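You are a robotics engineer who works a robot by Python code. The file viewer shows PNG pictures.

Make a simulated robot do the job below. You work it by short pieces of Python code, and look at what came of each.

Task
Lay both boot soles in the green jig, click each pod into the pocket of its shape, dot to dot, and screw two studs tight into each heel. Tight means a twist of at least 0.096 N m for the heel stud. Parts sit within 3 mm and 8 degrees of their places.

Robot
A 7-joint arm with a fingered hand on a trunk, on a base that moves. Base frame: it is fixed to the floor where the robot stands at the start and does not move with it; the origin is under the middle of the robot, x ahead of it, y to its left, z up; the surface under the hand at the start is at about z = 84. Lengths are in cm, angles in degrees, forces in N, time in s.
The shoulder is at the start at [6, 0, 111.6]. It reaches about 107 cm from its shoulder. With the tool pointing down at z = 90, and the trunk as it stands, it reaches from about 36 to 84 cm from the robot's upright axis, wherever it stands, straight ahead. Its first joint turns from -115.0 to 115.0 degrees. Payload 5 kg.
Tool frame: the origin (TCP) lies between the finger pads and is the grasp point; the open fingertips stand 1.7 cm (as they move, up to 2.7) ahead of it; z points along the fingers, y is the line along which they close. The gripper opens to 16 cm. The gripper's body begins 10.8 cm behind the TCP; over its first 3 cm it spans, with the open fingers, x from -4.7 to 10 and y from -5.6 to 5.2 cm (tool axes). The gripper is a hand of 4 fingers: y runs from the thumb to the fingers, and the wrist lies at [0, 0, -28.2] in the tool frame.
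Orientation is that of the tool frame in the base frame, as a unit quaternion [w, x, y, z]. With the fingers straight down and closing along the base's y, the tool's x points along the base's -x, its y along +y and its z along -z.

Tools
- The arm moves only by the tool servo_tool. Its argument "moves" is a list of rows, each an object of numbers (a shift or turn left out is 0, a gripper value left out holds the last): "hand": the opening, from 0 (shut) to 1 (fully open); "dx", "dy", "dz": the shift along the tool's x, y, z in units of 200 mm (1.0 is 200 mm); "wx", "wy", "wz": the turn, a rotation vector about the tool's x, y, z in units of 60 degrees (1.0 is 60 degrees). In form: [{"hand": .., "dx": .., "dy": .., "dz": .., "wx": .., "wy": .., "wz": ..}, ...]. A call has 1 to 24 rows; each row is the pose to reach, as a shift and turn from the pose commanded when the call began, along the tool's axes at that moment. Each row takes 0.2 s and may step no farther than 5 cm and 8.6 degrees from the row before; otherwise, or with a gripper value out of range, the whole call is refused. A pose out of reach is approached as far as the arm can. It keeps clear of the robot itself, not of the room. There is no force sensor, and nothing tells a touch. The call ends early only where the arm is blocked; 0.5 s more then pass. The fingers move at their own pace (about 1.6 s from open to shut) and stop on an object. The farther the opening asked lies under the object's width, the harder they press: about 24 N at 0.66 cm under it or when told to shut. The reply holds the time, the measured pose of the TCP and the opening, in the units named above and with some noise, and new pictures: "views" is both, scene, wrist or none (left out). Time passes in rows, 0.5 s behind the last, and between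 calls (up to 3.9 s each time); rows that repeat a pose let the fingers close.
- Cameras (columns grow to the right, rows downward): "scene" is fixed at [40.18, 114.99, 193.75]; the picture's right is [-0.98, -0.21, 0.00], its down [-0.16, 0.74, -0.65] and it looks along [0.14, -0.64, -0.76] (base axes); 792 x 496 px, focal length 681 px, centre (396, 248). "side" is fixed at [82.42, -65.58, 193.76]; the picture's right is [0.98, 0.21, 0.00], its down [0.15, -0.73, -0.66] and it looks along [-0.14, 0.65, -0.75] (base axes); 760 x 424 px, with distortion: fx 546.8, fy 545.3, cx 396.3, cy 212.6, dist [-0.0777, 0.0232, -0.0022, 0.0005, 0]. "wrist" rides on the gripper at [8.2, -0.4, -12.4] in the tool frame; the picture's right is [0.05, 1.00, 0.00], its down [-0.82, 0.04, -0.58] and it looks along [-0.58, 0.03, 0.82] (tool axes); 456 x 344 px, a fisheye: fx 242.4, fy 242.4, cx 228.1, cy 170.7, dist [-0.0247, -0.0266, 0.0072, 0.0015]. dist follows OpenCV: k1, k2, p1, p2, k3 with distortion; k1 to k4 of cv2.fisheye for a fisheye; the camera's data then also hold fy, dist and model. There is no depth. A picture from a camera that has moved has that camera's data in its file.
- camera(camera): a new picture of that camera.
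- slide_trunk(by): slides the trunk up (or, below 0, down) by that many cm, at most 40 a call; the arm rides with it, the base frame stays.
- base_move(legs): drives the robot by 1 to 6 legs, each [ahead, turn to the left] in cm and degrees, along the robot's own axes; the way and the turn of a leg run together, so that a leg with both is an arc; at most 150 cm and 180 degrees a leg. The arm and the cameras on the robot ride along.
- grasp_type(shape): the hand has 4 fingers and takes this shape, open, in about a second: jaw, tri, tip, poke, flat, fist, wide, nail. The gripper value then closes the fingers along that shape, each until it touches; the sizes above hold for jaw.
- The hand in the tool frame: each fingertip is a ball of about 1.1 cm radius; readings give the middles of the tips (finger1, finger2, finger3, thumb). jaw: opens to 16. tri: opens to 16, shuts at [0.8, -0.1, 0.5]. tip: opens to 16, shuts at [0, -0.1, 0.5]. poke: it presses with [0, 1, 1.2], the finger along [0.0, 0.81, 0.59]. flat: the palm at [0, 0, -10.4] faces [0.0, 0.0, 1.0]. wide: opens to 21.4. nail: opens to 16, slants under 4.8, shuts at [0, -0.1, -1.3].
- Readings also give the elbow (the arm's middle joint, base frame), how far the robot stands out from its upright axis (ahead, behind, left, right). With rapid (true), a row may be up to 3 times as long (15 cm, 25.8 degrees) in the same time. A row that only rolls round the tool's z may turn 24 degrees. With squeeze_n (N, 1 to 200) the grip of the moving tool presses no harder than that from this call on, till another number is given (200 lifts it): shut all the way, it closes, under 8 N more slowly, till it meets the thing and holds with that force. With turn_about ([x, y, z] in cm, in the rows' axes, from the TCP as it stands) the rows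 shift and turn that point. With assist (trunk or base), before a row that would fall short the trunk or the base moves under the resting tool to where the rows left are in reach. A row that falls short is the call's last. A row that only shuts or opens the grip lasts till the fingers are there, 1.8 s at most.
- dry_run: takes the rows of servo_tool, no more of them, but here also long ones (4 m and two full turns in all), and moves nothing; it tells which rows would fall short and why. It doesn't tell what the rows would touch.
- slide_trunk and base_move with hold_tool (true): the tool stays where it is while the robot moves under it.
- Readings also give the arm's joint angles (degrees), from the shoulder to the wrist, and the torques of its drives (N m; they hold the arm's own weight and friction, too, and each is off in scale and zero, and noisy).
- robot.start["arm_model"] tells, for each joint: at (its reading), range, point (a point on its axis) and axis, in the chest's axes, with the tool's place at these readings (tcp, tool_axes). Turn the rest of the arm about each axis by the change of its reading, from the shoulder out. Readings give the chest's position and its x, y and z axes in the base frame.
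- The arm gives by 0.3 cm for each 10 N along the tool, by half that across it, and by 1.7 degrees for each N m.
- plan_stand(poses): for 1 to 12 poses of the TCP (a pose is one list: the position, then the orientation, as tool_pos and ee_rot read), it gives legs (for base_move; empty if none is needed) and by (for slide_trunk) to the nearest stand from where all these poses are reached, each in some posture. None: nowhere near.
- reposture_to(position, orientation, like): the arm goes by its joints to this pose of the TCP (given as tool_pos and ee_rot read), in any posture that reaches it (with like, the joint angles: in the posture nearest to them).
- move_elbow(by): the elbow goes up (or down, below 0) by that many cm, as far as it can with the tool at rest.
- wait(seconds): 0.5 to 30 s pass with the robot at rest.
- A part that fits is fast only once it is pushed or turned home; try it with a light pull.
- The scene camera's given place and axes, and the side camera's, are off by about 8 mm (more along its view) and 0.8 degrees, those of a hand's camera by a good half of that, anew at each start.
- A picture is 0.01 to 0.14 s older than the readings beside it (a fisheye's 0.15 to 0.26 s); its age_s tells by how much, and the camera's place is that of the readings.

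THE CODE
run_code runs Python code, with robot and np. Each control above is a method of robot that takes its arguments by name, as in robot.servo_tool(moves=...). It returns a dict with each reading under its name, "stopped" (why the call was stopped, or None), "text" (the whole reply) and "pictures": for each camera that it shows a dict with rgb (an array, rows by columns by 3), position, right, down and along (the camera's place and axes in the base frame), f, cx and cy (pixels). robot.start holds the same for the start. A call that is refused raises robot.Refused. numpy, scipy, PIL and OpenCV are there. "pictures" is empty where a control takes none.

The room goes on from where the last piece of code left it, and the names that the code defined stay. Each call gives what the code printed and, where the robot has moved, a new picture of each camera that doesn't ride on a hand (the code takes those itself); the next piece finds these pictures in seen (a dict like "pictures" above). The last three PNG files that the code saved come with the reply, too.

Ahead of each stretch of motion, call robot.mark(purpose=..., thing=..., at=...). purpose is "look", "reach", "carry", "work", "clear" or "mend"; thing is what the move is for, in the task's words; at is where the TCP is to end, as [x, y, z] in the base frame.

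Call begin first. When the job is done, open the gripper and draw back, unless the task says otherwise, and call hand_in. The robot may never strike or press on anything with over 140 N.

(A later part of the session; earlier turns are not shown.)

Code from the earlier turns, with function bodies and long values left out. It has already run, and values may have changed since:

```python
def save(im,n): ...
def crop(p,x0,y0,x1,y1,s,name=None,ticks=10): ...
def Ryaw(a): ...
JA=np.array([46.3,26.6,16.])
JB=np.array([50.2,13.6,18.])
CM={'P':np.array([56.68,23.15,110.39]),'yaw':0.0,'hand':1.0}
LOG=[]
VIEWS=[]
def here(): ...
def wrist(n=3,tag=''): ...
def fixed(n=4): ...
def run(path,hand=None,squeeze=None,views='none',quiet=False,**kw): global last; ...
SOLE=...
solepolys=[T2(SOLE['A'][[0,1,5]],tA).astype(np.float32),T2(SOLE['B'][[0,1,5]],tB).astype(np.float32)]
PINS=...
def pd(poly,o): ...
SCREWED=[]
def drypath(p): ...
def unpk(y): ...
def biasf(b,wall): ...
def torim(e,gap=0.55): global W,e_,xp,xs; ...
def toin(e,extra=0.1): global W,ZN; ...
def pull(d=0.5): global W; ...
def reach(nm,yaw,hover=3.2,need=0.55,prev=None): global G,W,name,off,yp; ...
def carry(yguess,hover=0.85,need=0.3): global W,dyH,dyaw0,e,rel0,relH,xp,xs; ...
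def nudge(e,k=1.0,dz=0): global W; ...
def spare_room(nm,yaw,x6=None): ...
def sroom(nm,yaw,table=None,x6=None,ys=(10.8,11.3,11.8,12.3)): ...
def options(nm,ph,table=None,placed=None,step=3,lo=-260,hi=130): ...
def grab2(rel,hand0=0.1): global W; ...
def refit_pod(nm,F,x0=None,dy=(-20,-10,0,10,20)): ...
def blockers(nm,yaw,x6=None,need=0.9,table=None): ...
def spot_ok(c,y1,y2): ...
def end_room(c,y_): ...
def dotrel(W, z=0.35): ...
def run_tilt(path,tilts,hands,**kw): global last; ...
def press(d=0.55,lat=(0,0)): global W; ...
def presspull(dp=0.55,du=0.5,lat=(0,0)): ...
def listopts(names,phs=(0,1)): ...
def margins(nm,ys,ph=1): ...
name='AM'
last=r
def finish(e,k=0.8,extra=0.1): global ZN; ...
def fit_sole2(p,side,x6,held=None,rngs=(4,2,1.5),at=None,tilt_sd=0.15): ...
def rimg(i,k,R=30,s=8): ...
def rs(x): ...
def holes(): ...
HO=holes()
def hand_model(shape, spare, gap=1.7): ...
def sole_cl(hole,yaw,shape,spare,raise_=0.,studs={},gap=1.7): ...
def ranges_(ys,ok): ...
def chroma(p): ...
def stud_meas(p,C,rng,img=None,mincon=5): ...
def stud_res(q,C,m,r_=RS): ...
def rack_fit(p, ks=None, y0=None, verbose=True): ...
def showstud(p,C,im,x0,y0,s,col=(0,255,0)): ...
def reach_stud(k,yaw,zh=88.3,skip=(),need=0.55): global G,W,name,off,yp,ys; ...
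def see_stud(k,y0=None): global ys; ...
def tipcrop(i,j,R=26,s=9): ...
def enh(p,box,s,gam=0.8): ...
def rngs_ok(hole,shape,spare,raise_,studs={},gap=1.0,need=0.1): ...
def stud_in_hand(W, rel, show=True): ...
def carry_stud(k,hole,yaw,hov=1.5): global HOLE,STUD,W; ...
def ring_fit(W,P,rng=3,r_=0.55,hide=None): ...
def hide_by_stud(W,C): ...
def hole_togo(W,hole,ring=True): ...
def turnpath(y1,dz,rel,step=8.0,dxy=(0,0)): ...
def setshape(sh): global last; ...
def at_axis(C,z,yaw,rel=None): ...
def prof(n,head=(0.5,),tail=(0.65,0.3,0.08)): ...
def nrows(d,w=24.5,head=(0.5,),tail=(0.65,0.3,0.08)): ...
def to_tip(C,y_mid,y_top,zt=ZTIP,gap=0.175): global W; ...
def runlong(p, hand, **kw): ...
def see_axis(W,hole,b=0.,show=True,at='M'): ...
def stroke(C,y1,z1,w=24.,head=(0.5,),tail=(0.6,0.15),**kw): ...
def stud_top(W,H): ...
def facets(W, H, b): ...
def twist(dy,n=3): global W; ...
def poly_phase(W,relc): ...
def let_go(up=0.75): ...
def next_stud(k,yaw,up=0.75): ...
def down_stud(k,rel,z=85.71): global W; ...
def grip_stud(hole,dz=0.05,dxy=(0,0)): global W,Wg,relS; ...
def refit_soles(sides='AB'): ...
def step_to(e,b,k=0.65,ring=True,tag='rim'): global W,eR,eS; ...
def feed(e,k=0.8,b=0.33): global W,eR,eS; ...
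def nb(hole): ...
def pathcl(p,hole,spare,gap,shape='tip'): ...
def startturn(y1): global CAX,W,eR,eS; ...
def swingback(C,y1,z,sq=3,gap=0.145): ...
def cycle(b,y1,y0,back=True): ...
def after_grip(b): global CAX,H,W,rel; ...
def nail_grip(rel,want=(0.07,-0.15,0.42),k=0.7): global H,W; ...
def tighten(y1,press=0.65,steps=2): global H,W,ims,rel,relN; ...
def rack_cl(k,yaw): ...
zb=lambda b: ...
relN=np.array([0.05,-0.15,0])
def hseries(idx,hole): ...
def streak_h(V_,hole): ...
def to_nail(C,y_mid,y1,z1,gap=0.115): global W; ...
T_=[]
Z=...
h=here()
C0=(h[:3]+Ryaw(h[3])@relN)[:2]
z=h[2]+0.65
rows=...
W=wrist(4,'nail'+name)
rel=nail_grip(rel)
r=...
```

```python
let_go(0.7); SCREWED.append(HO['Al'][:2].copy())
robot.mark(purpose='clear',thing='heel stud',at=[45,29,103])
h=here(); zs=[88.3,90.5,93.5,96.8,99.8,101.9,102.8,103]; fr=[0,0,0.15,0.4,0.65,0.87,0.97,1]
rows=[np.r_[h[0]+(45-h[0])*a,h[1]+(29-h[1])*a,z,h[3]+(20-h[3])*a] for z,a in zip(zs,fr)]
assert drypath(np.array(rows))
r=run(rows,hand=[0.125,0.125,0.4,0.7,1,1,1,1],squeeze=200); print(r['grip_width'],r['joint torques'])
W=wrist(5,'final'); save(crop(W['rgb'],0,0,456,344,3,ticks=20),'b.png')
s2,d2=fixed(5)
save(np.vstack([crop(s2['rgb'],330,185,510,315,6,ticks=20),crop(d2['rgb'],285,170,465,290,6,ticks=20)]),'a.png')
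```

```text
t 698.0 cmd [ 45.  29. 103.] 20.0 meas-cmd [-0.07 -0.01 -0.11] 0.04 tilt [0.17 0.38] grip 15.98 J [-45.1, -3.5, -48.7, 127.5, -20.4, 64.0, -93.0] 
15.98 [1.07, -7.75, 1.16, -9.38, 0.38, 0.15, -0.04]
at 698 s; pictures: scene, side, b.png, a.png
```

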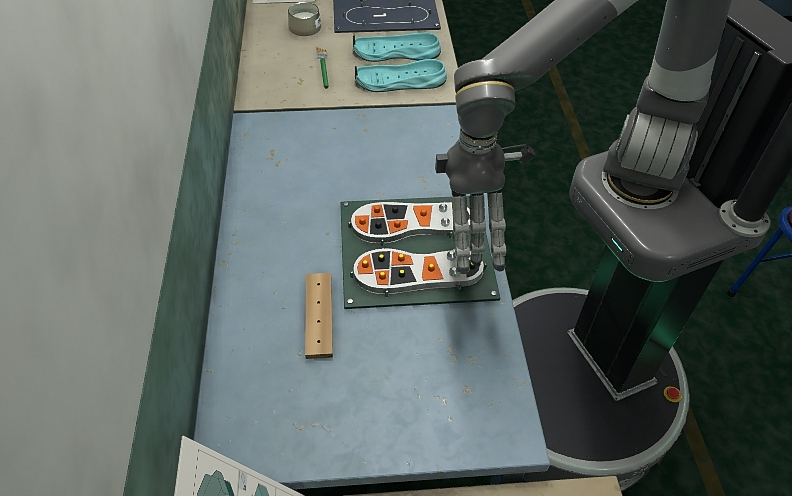

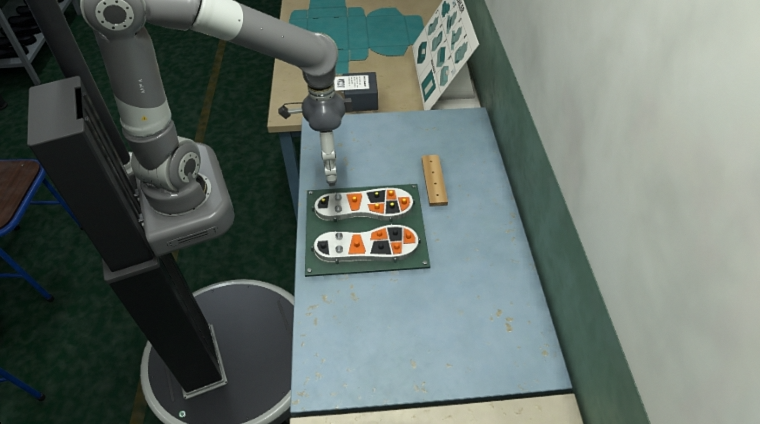

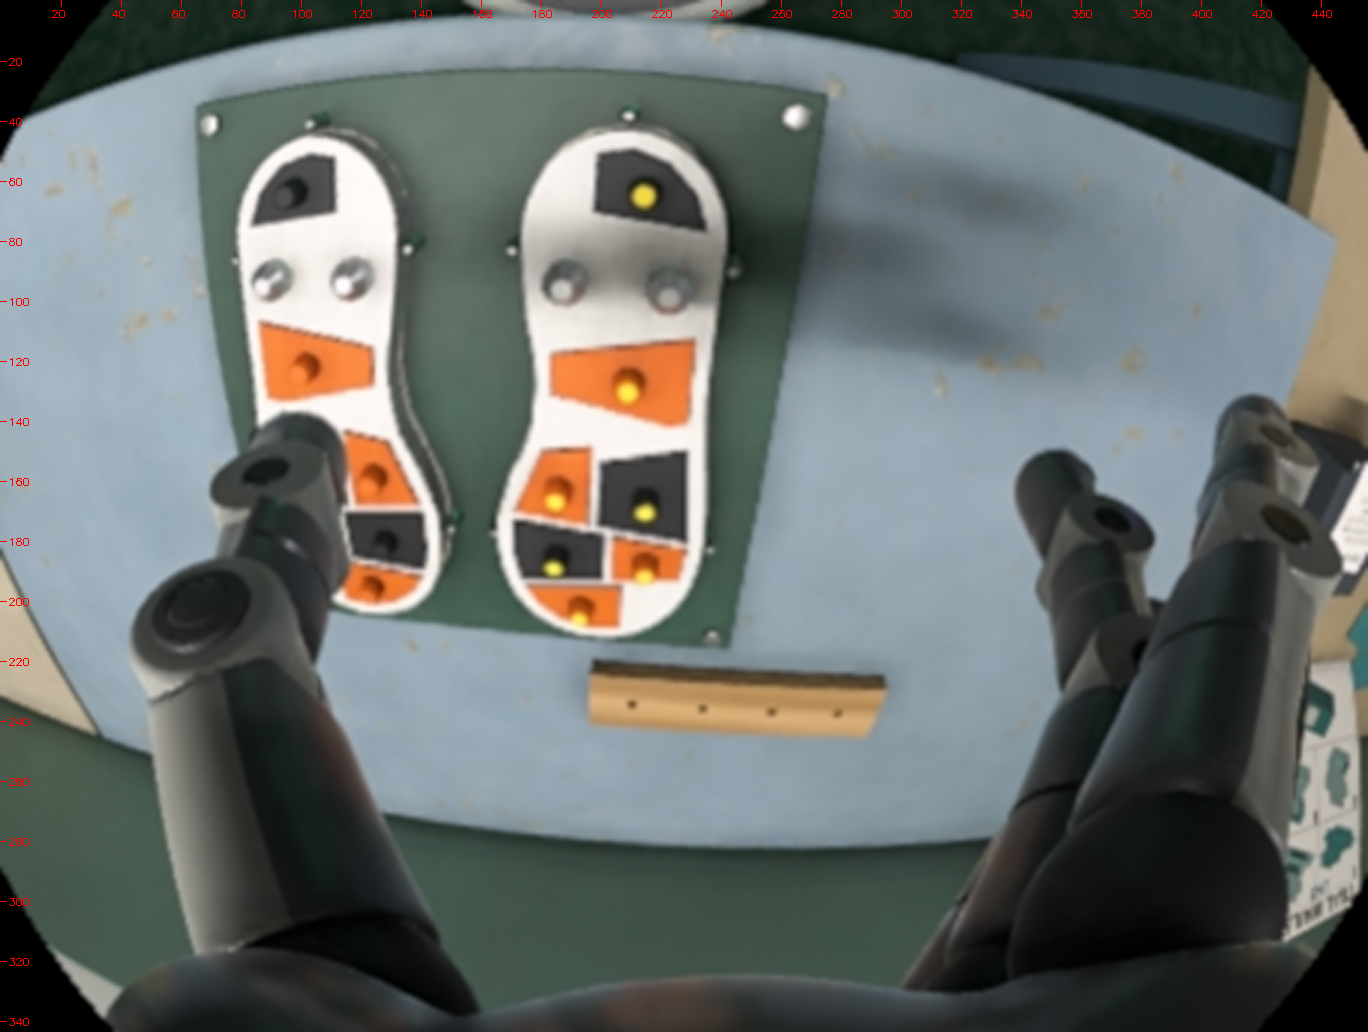

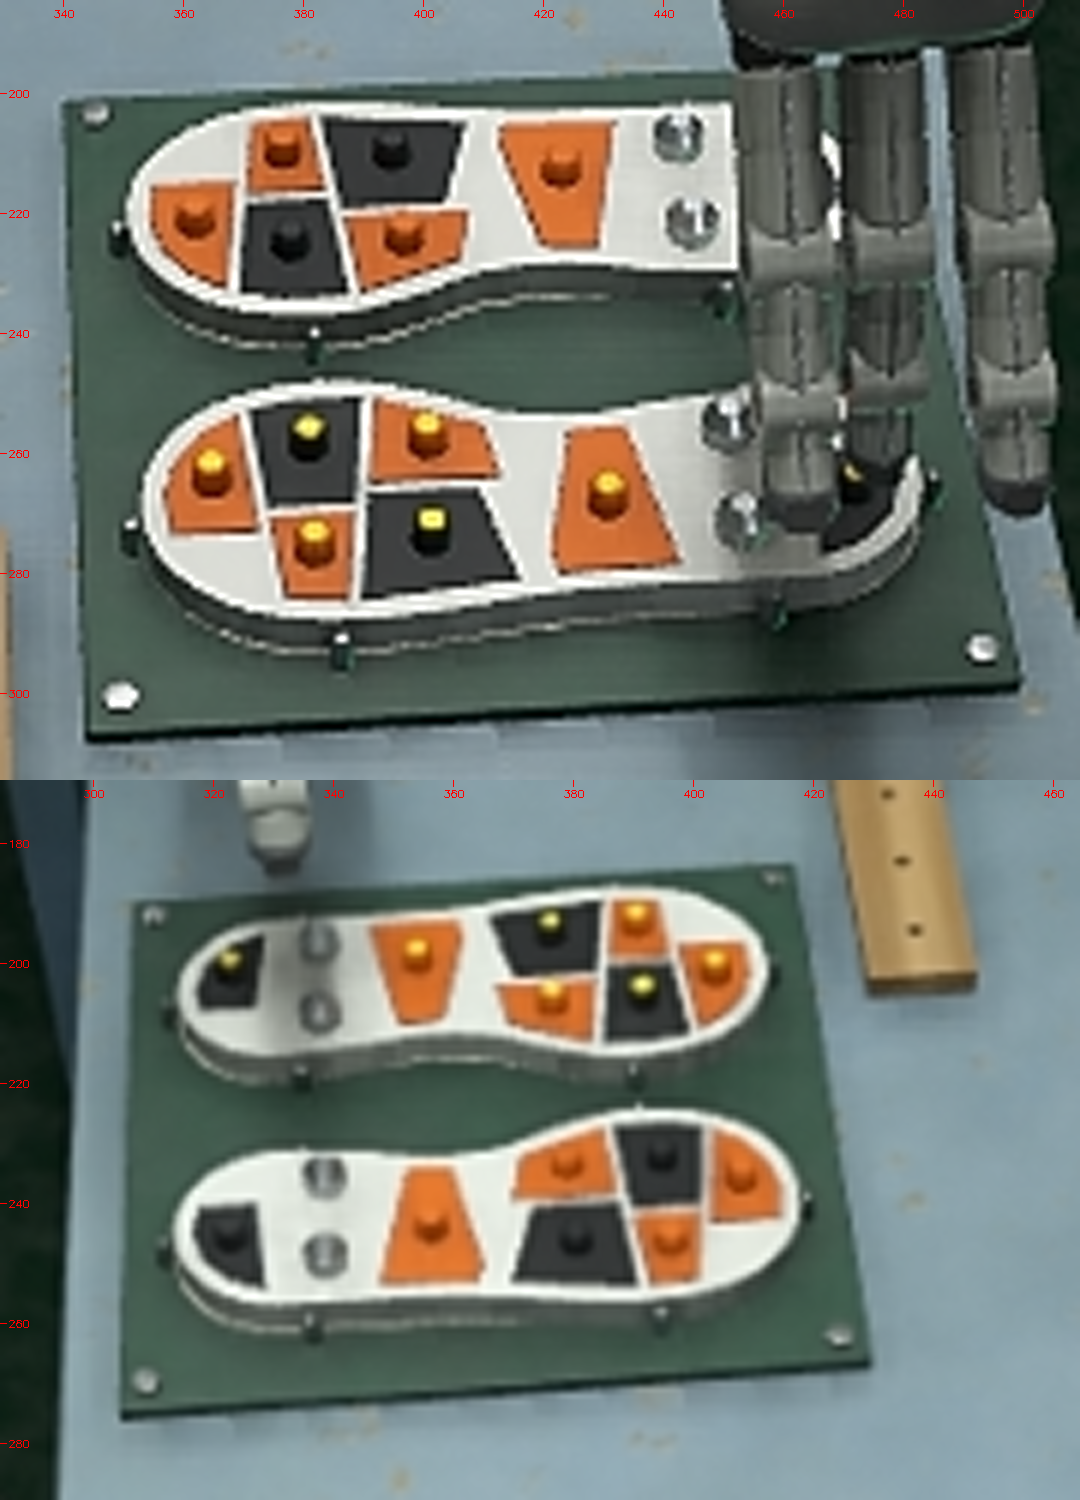

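```python
print('jig places',np.round(JA,2),np.round(JB,2))
for side in 'AB':
    print(side,[fit_sole2(p,side,SOLE[side],at='M')[0].round(2) for p in (s2,d2,W)])
print('pins',np.round(PINS,2).tolist())
for side,poly in zip('AB',solepolys): print(side,[round(float(pd(poly,np.r_[p[:2],0])),2) for p in PINS if pd(poly,np.r_[p[:2],0])<1.2])
a=crop(W['rgb'],165,35,250,215,6,ticks=20)
b=crop(VIEWS[248]['rgb'],110,80,230,200,9,ticks=20)
Hh=max(a.shape[0],b.shape[0]); pad=lambda x: np.pad(x,((0,Hh-x.shape[0]),(0,0),(0,0)))
save(np.hstack([pad(a),pad(b)]),'a.png')
s0=robot.start['pictures']['scene']['rgb']; save(np.hstack([s0,s2['rgb'].astype(np.uint8)]),'b.png')
```

```text
jig places [46.61 26.87 16.97] [50.59 13.82 16.75]
A [array([46.67, 27.  , 84.79, -0.04,  0.  , 16.52]), array([46.75, 26.76, 84.81,  0.08,  0.  , 16.47]), array([46.55, 26.87, 84.79,  0.02,  0.  , 16.5 ])]
B [array([50.71, 13.71, 84.45, -0.09, -0.03, 16.23]), array([50.7 , 13.73, 84.85,  0.11, -0.  , 16.11]), array([50.51, 13.9 , 84.73, -0.01, -0.  , 16.19])]
pins [[44.34, 30.88], [57.96, 35.93], [65.93, 32.76], [61.15, 25.45], [46.94, 22.37], [40.25, 24.93], [50.93, 9.22], [65.06, 12.59], [69.93, 19.64], [61.9, 23.07], [48.36, 17.74], [44.22, 11.9]]
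A [0.33, 0.41, 0.34, 0.35, 0.44, 0.39]
B [0.36, 0.38, 0.27, 0.38, 0.41, 0.46]
at 698 s; pictures: a.png, b.png
```

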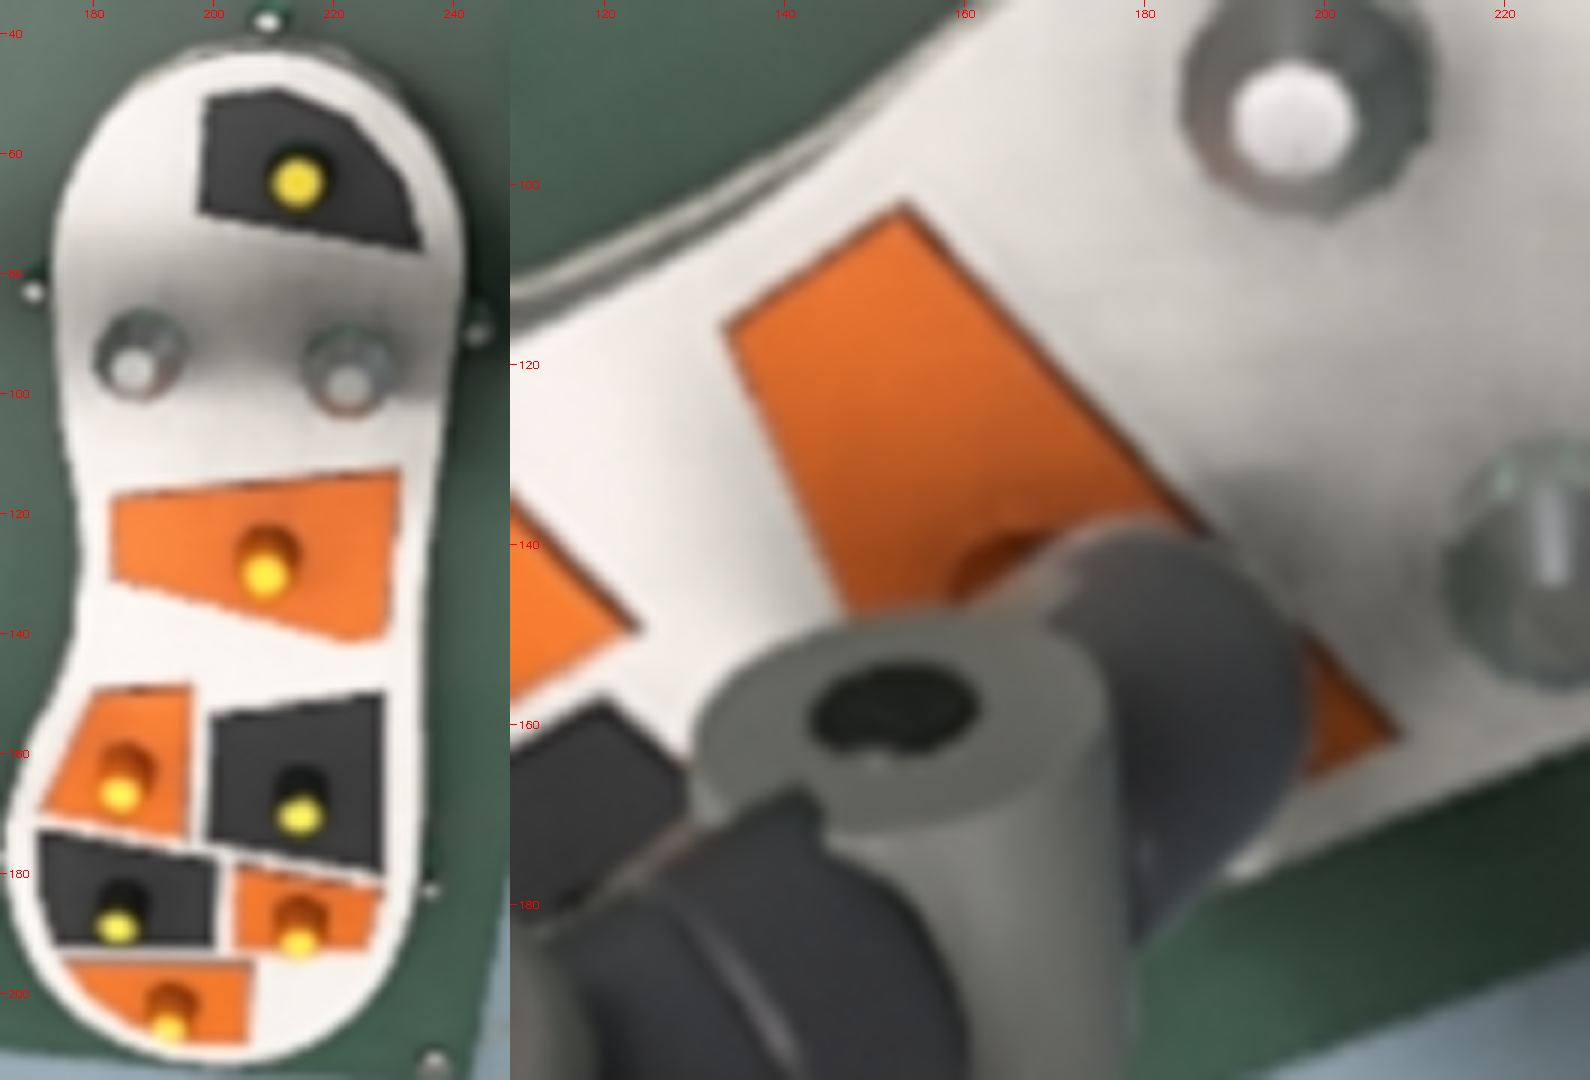

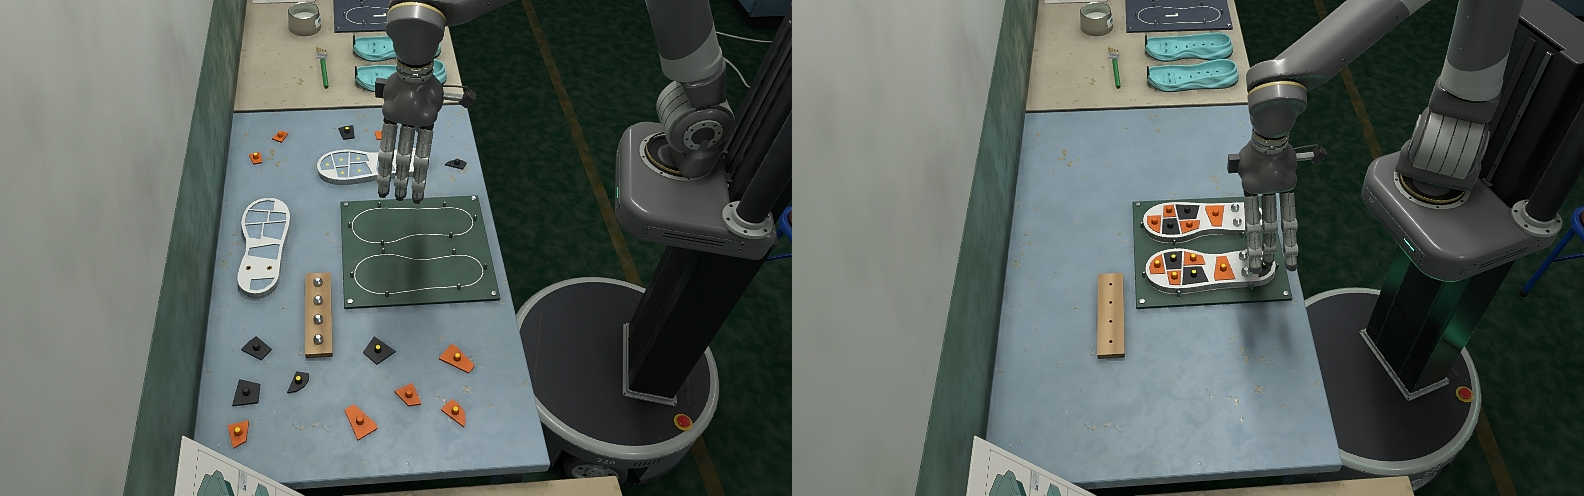

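Request:
hand_in()

```text
Handed in.
```

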